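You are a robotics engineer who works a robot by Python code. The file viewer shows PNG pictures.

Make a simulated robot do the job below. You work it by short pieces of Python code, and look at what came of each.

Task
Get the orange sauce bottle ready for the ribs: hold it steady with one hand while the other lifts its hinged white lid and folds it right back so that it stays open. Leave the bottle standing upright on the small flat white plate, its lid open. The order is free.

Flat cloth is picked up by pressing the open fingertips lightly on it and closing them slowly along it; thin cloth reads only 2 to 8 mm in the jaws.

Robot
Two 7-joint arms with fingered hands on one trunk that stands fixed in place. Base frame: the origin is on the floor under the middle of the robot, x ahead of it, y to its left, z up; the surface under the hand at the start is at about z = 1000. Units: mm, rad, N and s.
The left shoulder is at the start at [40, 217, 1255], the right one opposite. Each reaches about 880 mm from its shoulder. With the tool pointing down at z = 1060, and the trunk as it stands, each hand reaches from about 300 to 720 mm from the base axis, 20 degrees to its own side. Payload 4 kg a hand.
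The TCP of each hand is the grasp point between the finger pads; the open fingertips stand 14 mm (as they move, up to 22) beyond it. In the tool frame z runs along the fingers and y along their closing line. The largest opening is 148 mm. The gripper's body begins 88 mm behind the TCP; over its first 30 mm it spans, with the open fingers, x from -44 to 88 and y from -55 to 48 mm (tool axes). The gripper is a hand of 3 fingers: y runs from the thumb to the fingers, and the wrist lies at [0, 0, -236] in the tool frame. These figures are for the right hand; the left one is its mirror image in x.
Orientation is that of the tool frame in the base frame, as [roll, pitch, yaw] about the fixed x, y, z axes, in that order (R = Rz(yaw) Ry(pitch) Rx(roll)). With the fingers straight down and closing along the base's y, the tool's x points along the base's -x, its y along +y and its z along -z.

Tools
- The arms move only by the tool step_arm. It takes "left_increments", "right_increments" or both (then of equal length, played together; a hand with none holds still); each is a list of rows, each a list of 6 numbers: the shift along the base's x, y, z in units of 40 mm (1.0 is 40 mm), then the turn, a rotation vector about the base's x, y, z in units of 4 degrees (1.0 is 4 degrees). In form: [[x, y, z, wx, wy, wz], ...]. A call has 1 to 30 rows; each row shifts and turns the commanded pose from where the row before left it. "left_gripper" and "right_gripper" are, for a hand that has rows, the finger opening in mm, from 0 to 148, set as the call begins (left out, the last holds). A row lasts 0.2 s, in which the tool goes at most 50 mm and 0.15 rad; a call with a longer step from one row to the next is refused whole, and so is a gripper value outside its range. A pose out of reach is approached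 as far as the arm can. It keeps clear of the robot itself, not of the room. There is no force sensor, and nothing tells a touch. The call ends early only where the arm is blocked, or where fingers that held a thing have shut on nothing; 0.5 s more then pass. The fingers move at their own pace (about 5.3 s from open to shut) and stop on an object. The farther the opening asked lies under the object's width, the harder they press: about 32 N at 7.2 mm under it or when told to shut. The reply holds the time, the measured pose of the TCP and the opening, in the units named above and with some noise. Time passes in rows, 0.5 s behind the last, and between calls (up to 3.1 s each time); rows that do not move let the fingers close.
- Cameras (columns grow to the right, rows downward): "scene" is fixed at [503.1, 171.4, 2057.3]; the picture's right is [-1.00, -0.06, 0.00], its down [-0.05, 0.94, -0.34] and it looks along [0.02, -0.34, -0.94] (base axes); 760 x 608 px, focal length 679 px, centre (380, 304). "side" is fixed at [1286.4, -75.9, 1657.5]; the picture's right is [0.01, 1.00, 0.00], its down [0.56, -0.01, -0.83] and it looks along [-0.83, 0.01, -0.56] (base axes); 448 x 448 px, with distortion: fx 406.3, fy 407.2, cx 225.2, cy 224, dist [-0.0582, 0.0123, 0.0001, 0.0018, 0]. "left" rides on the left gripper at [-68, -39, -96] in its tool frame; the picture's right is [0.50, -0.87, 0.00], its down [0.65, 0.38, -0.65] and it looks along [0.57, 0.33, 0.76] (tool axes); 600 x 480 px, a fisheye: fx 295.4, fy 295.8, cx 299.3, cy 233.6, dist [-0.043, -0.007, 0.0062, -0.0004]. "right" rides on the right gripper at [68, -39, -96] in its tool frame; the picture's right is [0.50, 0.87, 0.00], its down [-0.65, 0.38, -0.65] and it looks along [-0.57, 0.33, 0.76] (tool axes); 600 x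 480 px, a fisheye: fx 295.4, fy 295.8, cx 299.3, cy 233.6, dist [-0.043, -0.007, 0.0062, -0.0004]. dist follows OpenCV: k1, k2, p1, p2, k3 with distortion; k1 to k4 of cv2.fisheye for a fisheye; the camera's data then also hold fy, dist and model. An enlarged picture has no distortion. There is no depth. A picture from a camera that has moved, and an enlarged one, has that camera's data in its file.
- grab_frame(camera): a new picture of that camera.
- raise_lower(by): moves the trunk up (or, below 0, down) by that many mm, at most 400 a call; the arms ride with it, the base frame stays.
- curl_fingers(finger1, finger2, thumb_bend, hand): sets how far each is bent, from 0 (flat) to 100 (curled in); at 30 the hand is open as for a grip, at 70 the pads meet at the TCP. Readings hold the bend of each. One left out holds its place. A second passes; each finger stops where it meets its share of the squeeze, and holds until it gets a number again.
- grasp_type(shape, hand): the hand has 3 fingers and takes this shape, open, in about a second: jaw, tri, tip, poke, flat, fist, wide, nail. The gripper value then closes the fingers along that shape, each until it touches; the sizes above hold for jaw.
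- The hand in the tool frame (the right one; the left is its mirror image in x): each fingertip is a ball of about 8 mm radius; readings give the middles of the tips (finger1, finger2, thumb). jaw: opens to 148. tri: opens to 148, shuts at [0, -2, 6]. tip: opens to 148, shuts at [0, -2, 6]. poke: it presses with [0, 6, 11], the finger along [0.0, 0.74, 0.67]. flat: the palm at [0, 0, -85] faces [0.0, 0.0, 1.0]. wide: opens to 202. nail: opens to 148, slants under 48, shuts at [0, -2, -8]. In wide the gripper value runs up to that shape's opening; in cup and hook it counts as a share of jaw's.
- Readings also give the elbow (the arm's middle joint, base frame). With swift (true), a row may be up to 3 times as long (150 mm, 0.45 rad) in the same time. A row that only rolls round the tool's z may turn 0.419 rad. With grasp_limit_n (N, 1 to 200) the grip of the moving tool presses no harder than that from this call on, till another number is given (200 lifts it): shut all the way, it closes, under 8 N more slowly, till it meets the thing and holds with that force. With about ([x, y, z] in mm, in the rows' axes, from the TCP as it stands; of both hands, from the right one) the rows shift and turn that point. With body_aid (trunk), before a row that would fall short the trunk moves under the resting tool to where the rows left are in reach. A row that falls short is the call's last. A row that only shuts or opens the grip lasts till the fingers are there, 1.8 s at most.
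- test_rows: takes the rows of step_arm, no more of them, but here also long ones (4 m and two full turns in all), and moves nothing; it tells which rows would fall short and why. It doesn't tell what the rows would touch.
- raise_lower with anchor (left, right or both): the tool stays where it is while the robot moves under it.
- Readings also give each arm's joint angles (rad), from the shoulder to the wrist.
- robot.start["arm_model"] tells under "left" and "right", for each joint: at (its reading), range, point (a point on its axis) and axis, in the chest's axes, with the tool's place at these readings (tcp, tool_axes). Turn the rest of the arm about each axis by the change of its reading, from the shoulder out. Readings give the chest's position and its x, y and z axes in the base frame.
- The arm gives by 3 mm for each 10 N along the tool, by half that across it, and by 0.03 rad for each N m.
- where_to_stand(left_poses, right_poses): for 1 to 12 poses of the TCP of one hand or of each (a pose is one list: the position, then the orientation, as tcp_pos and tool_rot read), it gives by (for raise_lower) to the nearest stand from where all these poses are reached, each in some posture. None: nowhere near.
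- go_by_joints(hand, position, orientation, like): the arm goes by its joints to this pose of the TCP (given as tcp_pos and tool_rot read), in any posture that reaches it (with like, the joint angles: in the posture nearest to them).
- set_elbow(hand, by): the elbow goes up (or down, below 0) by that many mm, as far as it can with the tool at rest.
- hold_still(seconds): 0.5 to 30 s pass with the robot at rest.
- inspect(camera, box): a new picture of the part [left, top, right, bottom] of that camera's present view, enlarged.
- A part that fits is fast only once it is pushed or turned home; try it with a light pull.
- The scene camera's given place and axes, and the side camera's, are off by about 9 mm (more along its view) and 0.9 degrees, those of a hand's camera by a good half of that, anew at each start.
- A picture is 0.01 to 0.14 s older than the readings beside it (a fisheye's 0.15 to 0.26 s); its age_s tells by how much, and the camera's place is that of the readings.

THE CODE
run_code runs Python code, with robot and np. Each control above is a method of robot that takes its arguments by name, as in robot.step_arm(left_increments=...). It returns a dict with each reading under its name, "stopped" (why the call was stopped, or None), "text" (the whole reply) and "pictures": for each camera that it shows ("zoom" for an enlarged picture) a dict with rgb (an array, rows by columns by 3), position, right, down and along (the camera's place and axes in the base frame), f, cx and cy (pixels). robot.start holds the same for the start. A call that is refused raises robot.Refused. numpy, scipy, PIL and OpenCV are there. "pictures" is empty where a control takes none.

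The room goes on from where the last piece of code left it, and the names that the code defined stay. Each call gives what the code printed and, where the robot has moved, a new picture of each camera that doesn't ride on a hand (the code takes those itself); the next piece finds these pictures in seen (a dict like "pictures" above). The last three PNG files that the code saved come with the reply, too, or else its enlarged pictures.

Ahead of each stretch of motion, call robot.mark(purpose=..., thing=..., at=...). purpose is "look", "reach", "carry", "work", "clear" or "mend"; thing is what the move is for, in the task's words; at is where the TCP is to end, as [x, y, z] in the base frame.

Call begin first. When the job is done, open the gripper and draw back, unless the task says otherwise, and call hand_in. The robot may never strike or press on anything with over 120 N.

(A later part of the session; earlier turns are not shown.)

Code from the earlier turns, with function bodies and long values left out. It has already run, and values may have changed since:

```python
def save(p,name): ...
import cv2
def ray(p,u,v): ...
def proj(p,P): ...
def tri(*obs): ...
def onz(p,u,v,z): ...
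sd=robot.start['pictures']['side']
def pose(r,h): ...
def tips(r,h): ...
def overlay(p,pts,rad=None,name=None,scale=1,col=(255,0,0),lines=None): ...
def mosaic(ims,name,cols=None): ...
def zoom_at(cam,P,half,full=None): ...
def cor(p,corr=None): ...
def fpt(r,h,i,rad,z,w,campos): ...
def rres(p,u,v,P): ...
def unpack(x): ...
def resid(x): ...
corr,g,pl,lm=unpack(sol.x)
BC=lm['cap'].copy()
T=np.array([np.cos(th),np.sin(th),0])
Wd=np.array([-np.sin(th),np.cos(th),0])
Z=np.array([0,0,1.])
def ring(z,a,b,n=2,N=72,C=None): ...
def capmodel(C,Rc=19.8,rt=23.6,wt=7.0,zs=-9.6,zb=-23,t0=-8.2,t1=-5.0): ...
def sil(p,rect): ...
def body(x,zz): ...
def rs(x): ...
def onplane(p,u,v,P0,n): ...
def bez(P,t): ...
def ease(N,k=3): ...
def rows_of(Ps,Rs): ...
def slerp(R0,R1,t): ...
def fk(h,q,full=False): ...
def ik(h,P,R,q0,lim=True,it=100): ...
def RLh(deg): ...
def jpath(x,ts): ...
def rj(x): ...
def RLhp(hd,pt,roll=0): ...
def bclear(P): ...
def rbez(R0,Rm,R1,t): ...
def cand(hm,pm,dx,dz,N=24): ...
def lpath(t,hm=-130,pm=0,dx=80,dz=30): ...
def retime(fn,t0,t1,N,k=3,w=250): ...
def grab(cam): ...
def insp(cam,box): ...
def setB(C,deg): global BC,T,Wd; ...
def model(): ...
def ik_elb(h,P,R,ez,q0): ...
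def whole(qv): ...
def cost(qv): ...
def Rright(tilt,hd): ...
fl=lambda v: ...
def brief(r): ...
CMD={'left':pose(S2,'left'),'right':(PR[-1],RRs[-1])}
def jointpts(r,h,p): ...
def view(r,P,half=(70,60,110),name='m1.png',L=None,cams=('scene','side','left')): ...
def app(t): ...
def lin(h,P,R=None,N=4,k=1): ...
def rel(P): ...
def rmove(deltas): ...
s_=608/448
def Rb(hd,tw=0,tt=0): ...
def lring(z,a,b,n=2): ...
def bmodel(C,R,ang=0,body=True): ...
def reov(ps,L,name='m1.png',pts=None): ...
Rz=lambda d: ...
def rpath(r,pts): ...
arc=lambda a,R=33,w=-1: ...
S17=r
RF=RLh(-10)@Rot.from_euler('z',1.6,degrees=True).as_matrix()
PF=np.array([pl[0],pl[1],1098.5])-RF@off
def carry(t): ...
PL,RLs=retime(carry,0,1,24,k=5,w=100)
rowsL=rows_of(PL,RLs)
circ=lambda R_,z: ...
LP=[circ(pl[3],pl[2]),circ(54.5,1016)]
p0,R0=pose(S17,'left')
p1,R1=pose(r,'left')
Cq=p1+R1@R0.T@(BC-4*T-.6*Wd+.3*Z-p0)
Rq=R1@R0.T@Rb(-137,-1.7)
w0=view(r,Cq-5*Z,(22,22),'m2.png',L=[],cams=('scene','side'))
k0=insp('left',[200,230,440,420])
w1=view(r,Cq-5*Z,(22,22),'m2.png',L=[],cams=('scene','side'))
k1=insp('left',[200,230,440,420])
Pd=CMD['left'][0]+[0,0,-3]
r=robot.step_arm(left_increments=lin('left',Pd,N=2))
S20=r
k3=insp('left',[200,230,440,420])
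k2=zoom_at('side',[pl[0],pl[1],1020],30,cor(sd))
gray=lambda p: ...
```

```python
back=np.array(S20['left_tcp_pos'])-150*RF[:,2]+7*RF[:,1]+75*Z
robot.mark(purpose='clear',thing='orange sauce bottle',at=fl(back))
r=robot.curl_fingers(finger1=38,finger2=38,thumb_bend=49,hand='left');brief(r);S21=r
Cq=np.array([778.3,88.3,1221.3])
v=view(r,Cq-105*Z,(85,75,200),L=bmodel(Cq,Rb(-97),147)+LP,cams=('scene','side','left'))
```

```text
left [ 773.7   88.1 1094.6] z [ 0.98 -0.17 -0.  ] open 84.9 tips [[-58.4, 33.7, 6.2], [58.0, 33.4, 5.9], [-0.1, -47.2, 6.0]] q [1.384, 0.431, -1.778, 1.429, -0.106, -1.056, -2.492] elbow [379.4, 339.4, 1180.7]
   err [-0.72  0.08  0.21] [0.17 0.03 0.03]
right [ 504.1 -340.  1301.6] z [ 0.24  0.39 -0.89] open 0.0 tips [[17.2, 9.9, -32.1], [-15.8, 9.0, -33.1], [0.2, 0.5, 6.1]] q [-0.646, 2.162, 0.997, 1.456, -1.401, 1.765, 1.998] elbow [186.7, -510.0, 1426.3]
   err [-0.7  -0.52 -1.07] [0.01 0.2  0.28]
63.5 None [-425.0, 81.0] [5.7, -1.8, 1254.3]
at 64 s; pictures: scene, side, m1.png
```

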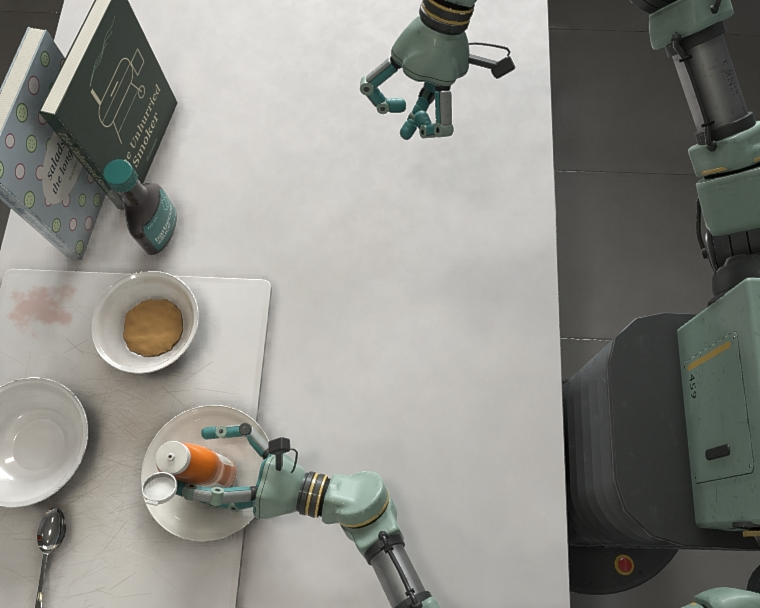

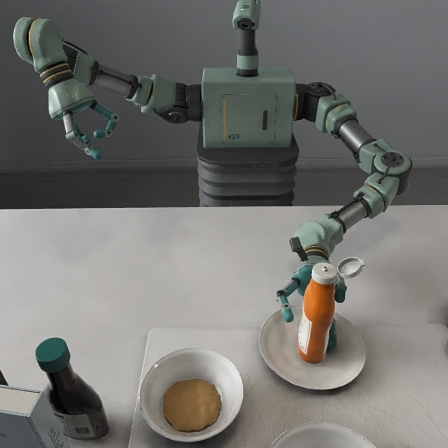

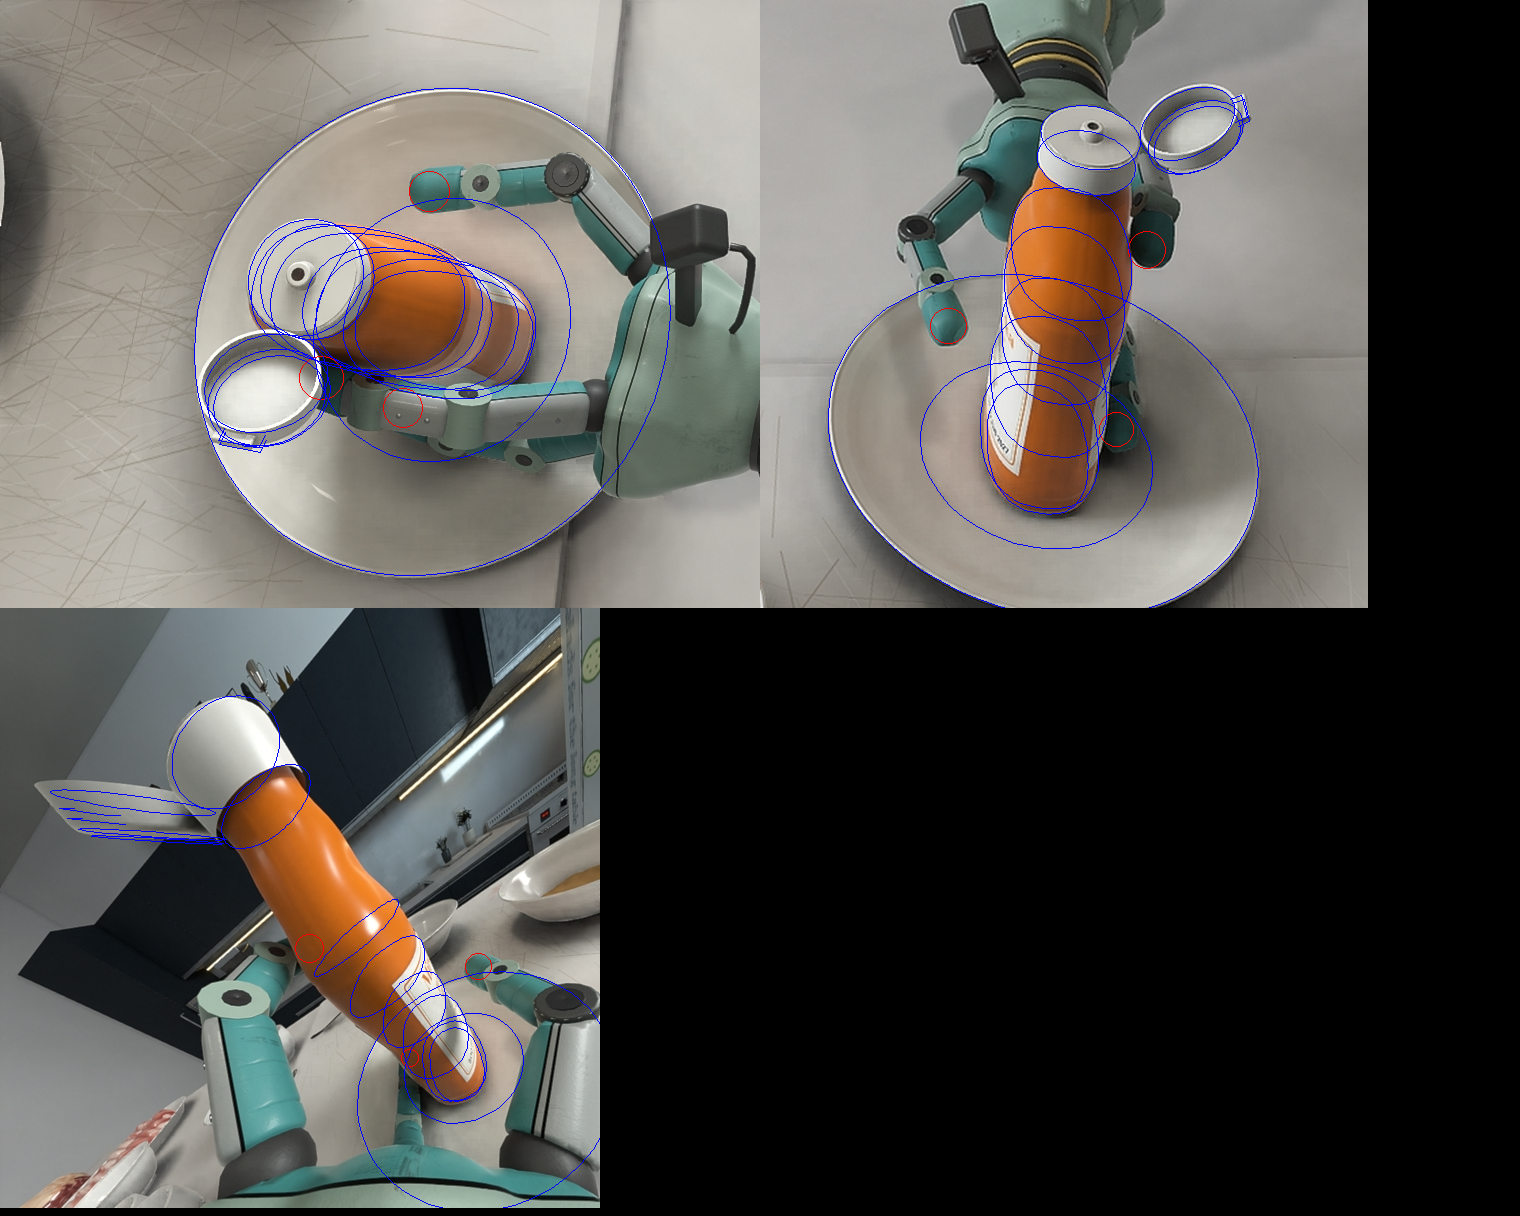

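```python
P0=CMD['left'][0];zf=RLh(-10)[:,2];yf=RLh(-10)[:,1]
way=[(0,0,0),(0,3,3),(3,6,9),(11,7,15),(24,7,20),(41,7,26),(61,7,34),(82,7,44),(103,7,55),(122,7,65),(137,7,73),(146,7,78),(150,7,80)]
PL=np.array([P0-a*zf+b*yf+c*Z for a,b,c in way]);rowsL=rows_of(PL,[RF]*len(PL))
tx=robot.test_rows(left_increments=rowsL)['text'];assert tx.startswith('every'),tx
robot.mark(purpose='clear',thing='orange sauce bottle',at=fl(PL[-1]))
r=robot.step_arm(left_increments=rowsL);CMD['left']=(PL[-1],RF);brief(r)
v=view(r,Cq-105*Z,(85,75,150),L=[],cams=('scene','side','left'))
reov(v,bmodel(Cq,Rb(-97),147)+LP,'m2.png')
```

```text
left [ 626.9  122.  1174.8] z [ 0.98 -0.17 -0.  ] open 83.8 tips [[-58.4, 33.7, 6.2], [58.0, 33.4, 5.9], [-0.1, -47.2, 6.0]] q [1.436, 0.721, -1.681, 2.168, 0.22, -1.536, -2.611] elbow [327.8, 436.9, 1212.4]
   err [-1.01  1.04  0.41] [0.17 0.03 0.03]
right [ 504.1 -339.7 1301.7] z [ 0.24  0.39 -0.89] open 0.0 tips [[17.2, 9.9, -32.1], [-15.8, 9.0, -33.1], [0.2, 0.5, 6.1]] q [-0.648, 2.164, 0.997, 1.452, -1.401, 1.765, 1.995] elbow [191.8, -506.2, 1425.0]
   err [-0.7  -0.22 -0.97] [0.01 0.2  0.28]
66.4 None [-425.0, 81.0] [5.2, -0.4, 1253.2]
at 66 s; pictures: scene, side, m1.png, m2.png
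```

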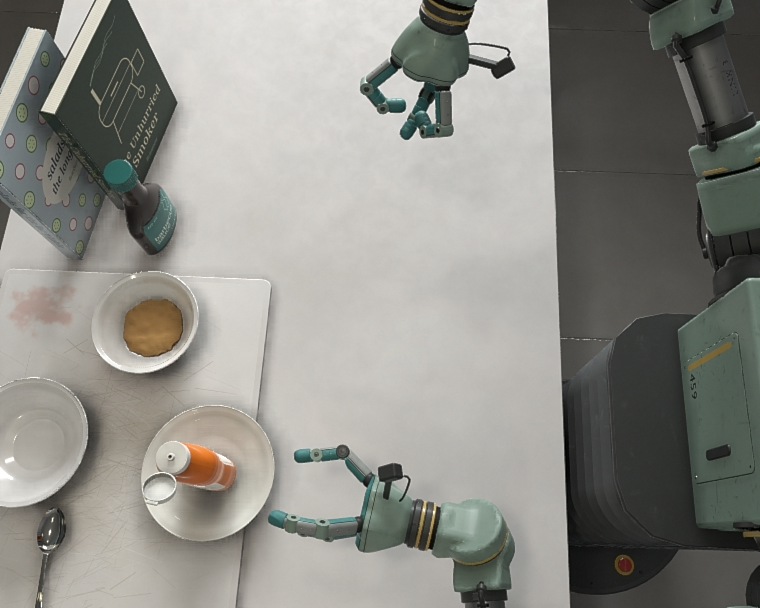

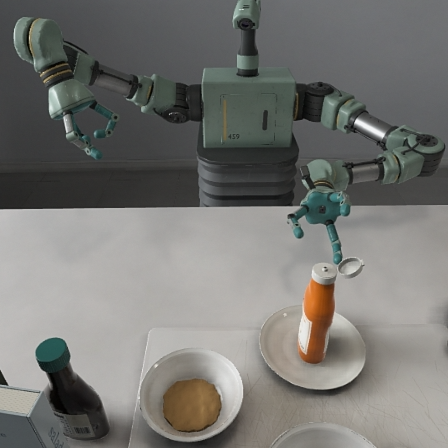

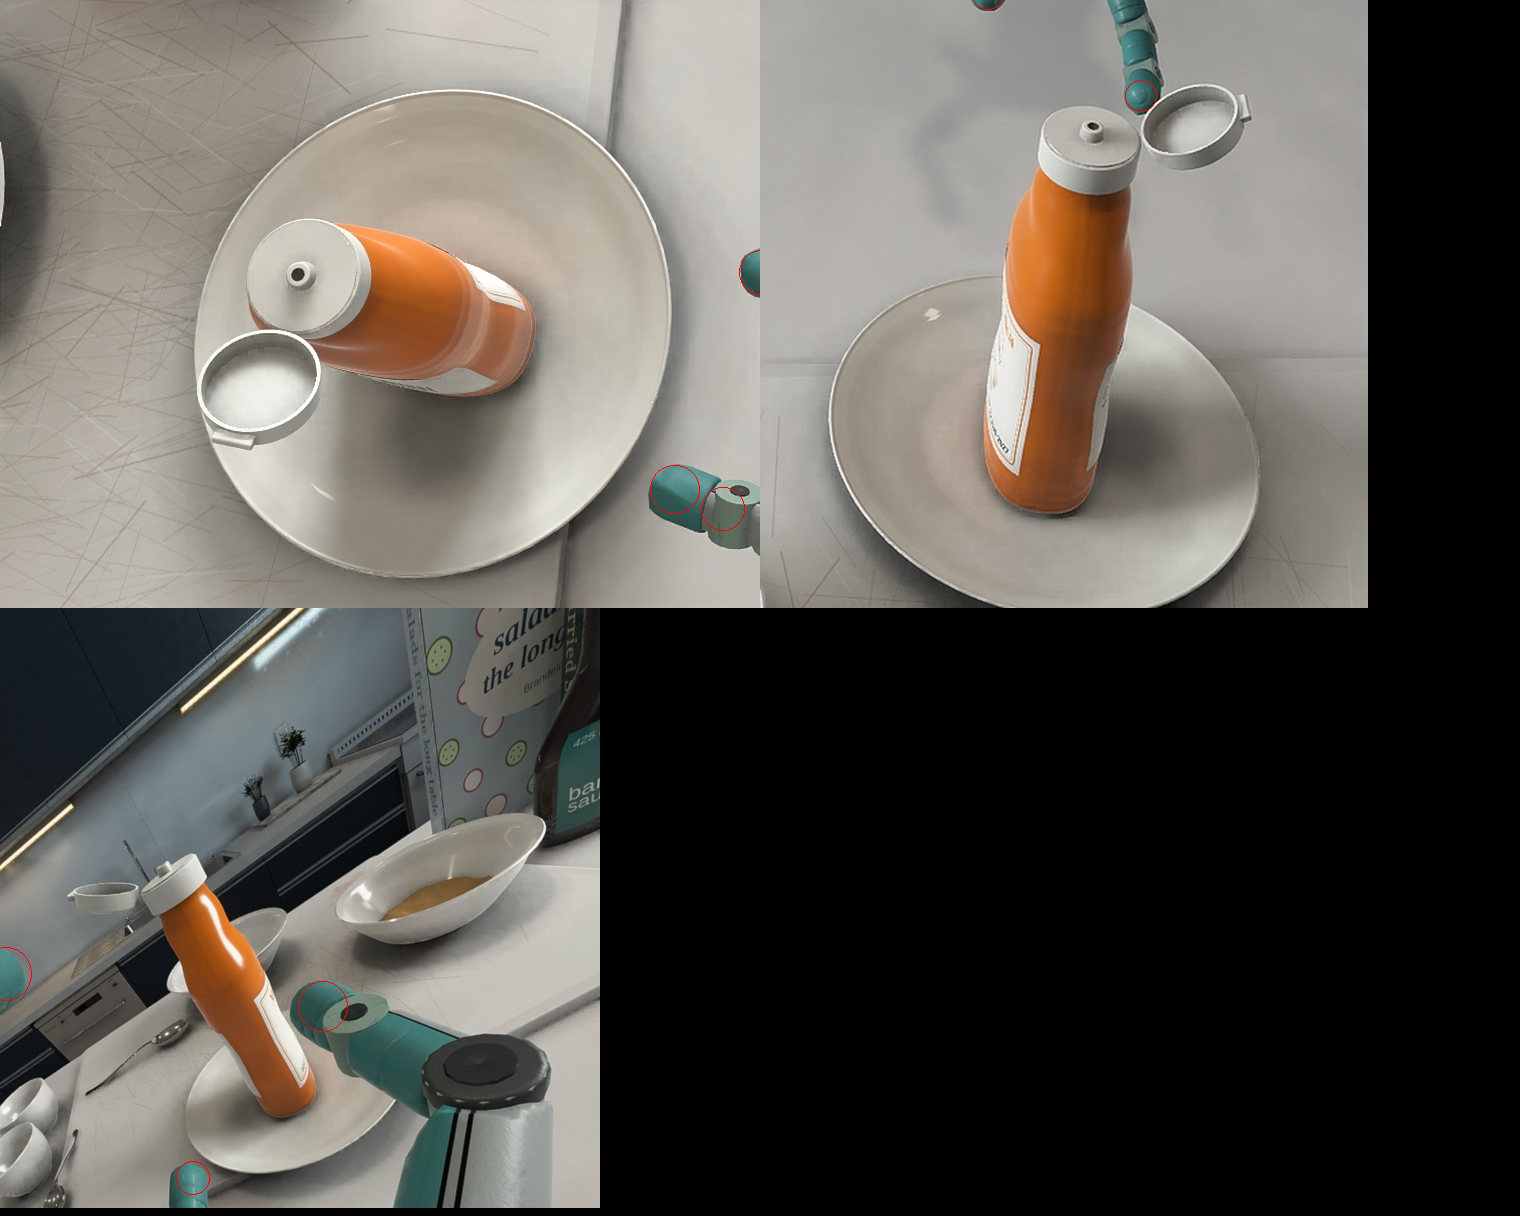

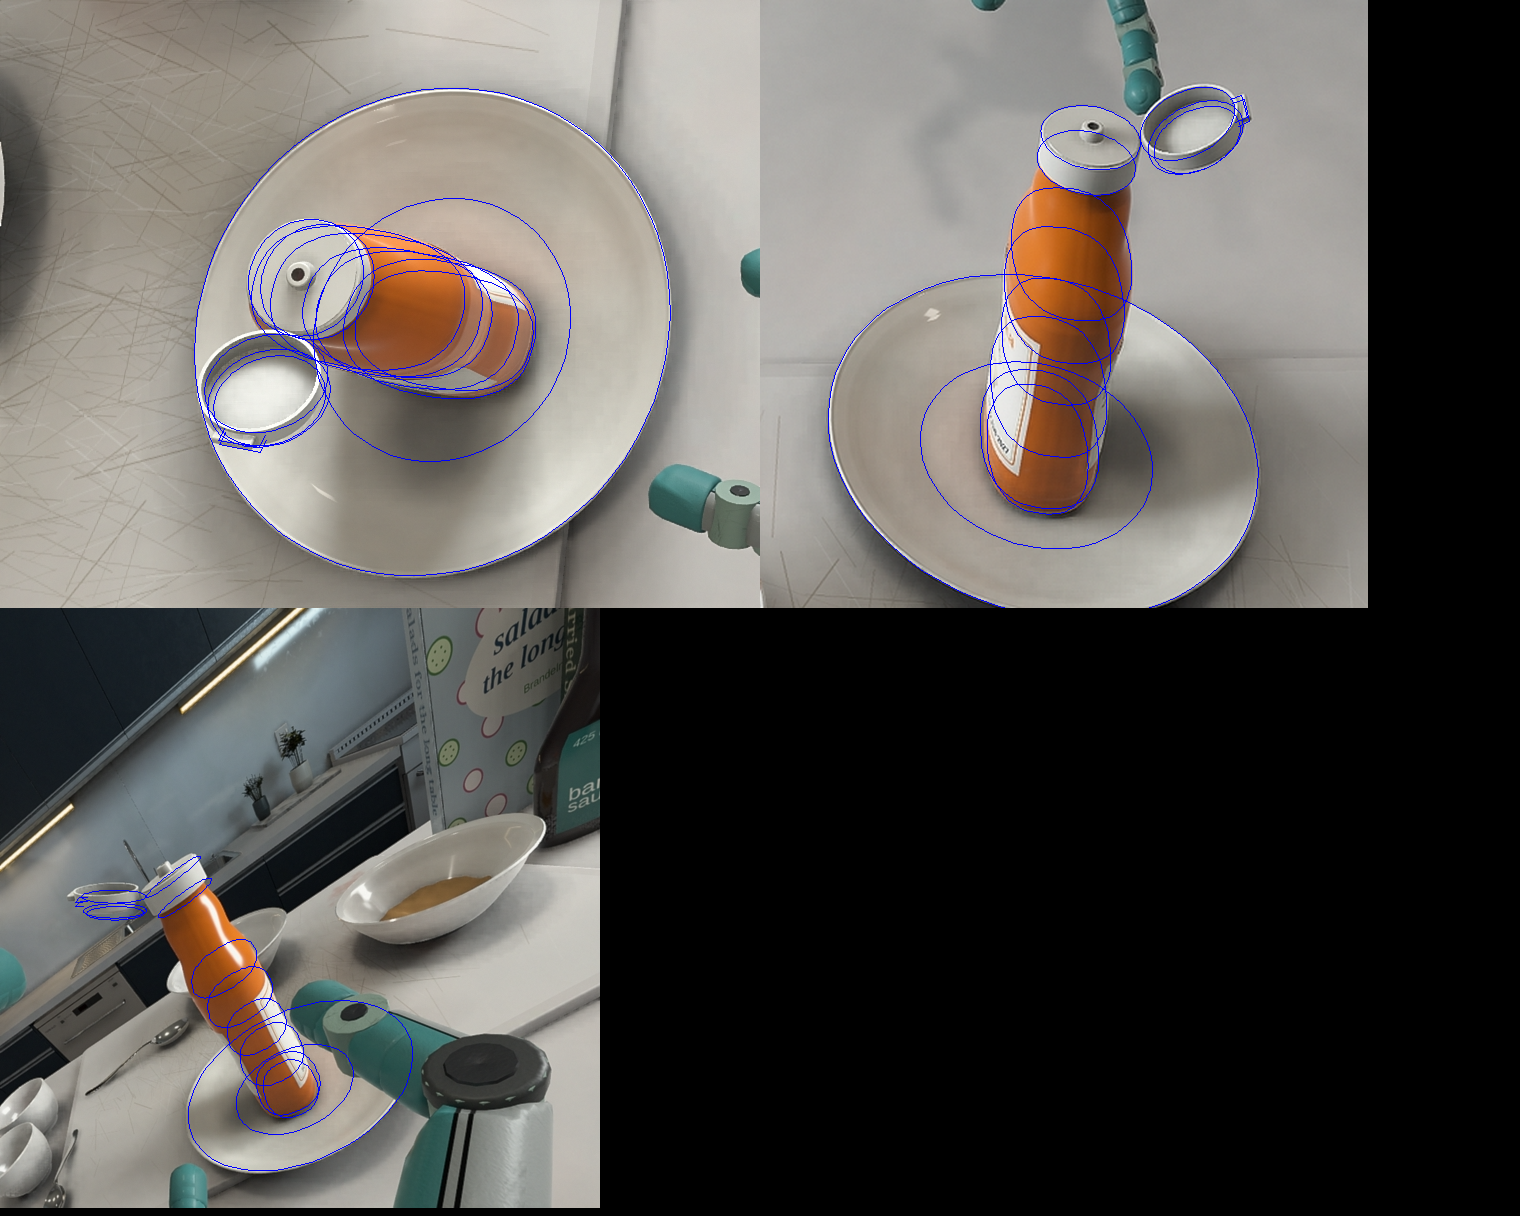

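```python
robot.mark(purpose='clear',thing='hinged white lid',at=fl(r['right_tcp_pos']))
r=robot.grasp_type(shape='jaw',hand='right');brief(r)
```

```text
left [ 626.8  121.9 1174.7] z [ 0.98 -0.18 -0.  ] open 83.8 tips [[-58.4, 33.7, 6.2], [58.0, 33.4, 5.9], [-0.1, -47.2, 6.0]] q [1.436, 0.721, -1.681, 2.168, 0.22, -1.536, -2.609] elbow [327.8, 436.9, 1212.4]
   err [-1.11  0.94  0.31] [ 0.17  0.04 -0.14]
right [ 504.  -339.7 1301.7] z [ 0.24  0.39 -0.89] open 146.7 tips [[69.3, 39.5, 6.2], [-69.4, 40.0, 5.6], [-0.2, -79.2, 6.5]] q [-0.648, 2.162, 0.997, 1.454, -1.401, 1.765, 1.997] elbow [191.8, -506.2, 1425.0]
   err [-0.8  -0.22 -0.97] [0.01 0.2  0.28]
67.3 None [-425.0, 81.0] [5.2, -0.4, 1253.2]
at 67 s; pictures: scene, side
```

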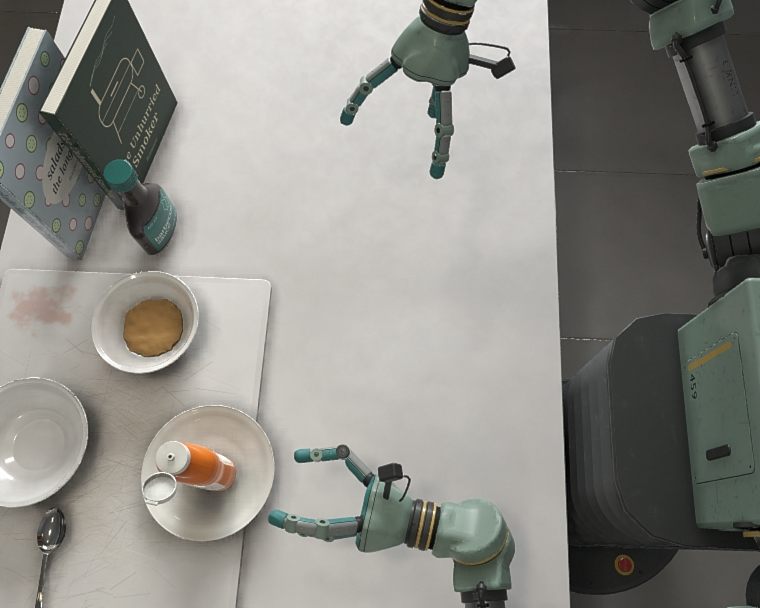

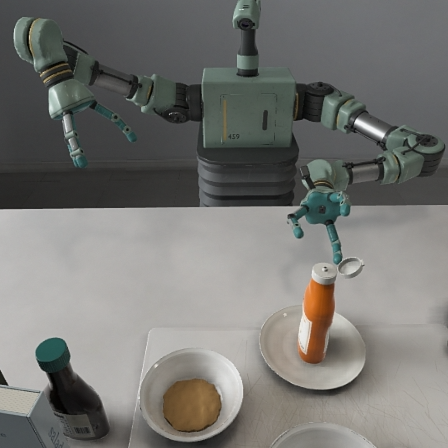

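Request:
hand_in()

```text
Handed in.
```

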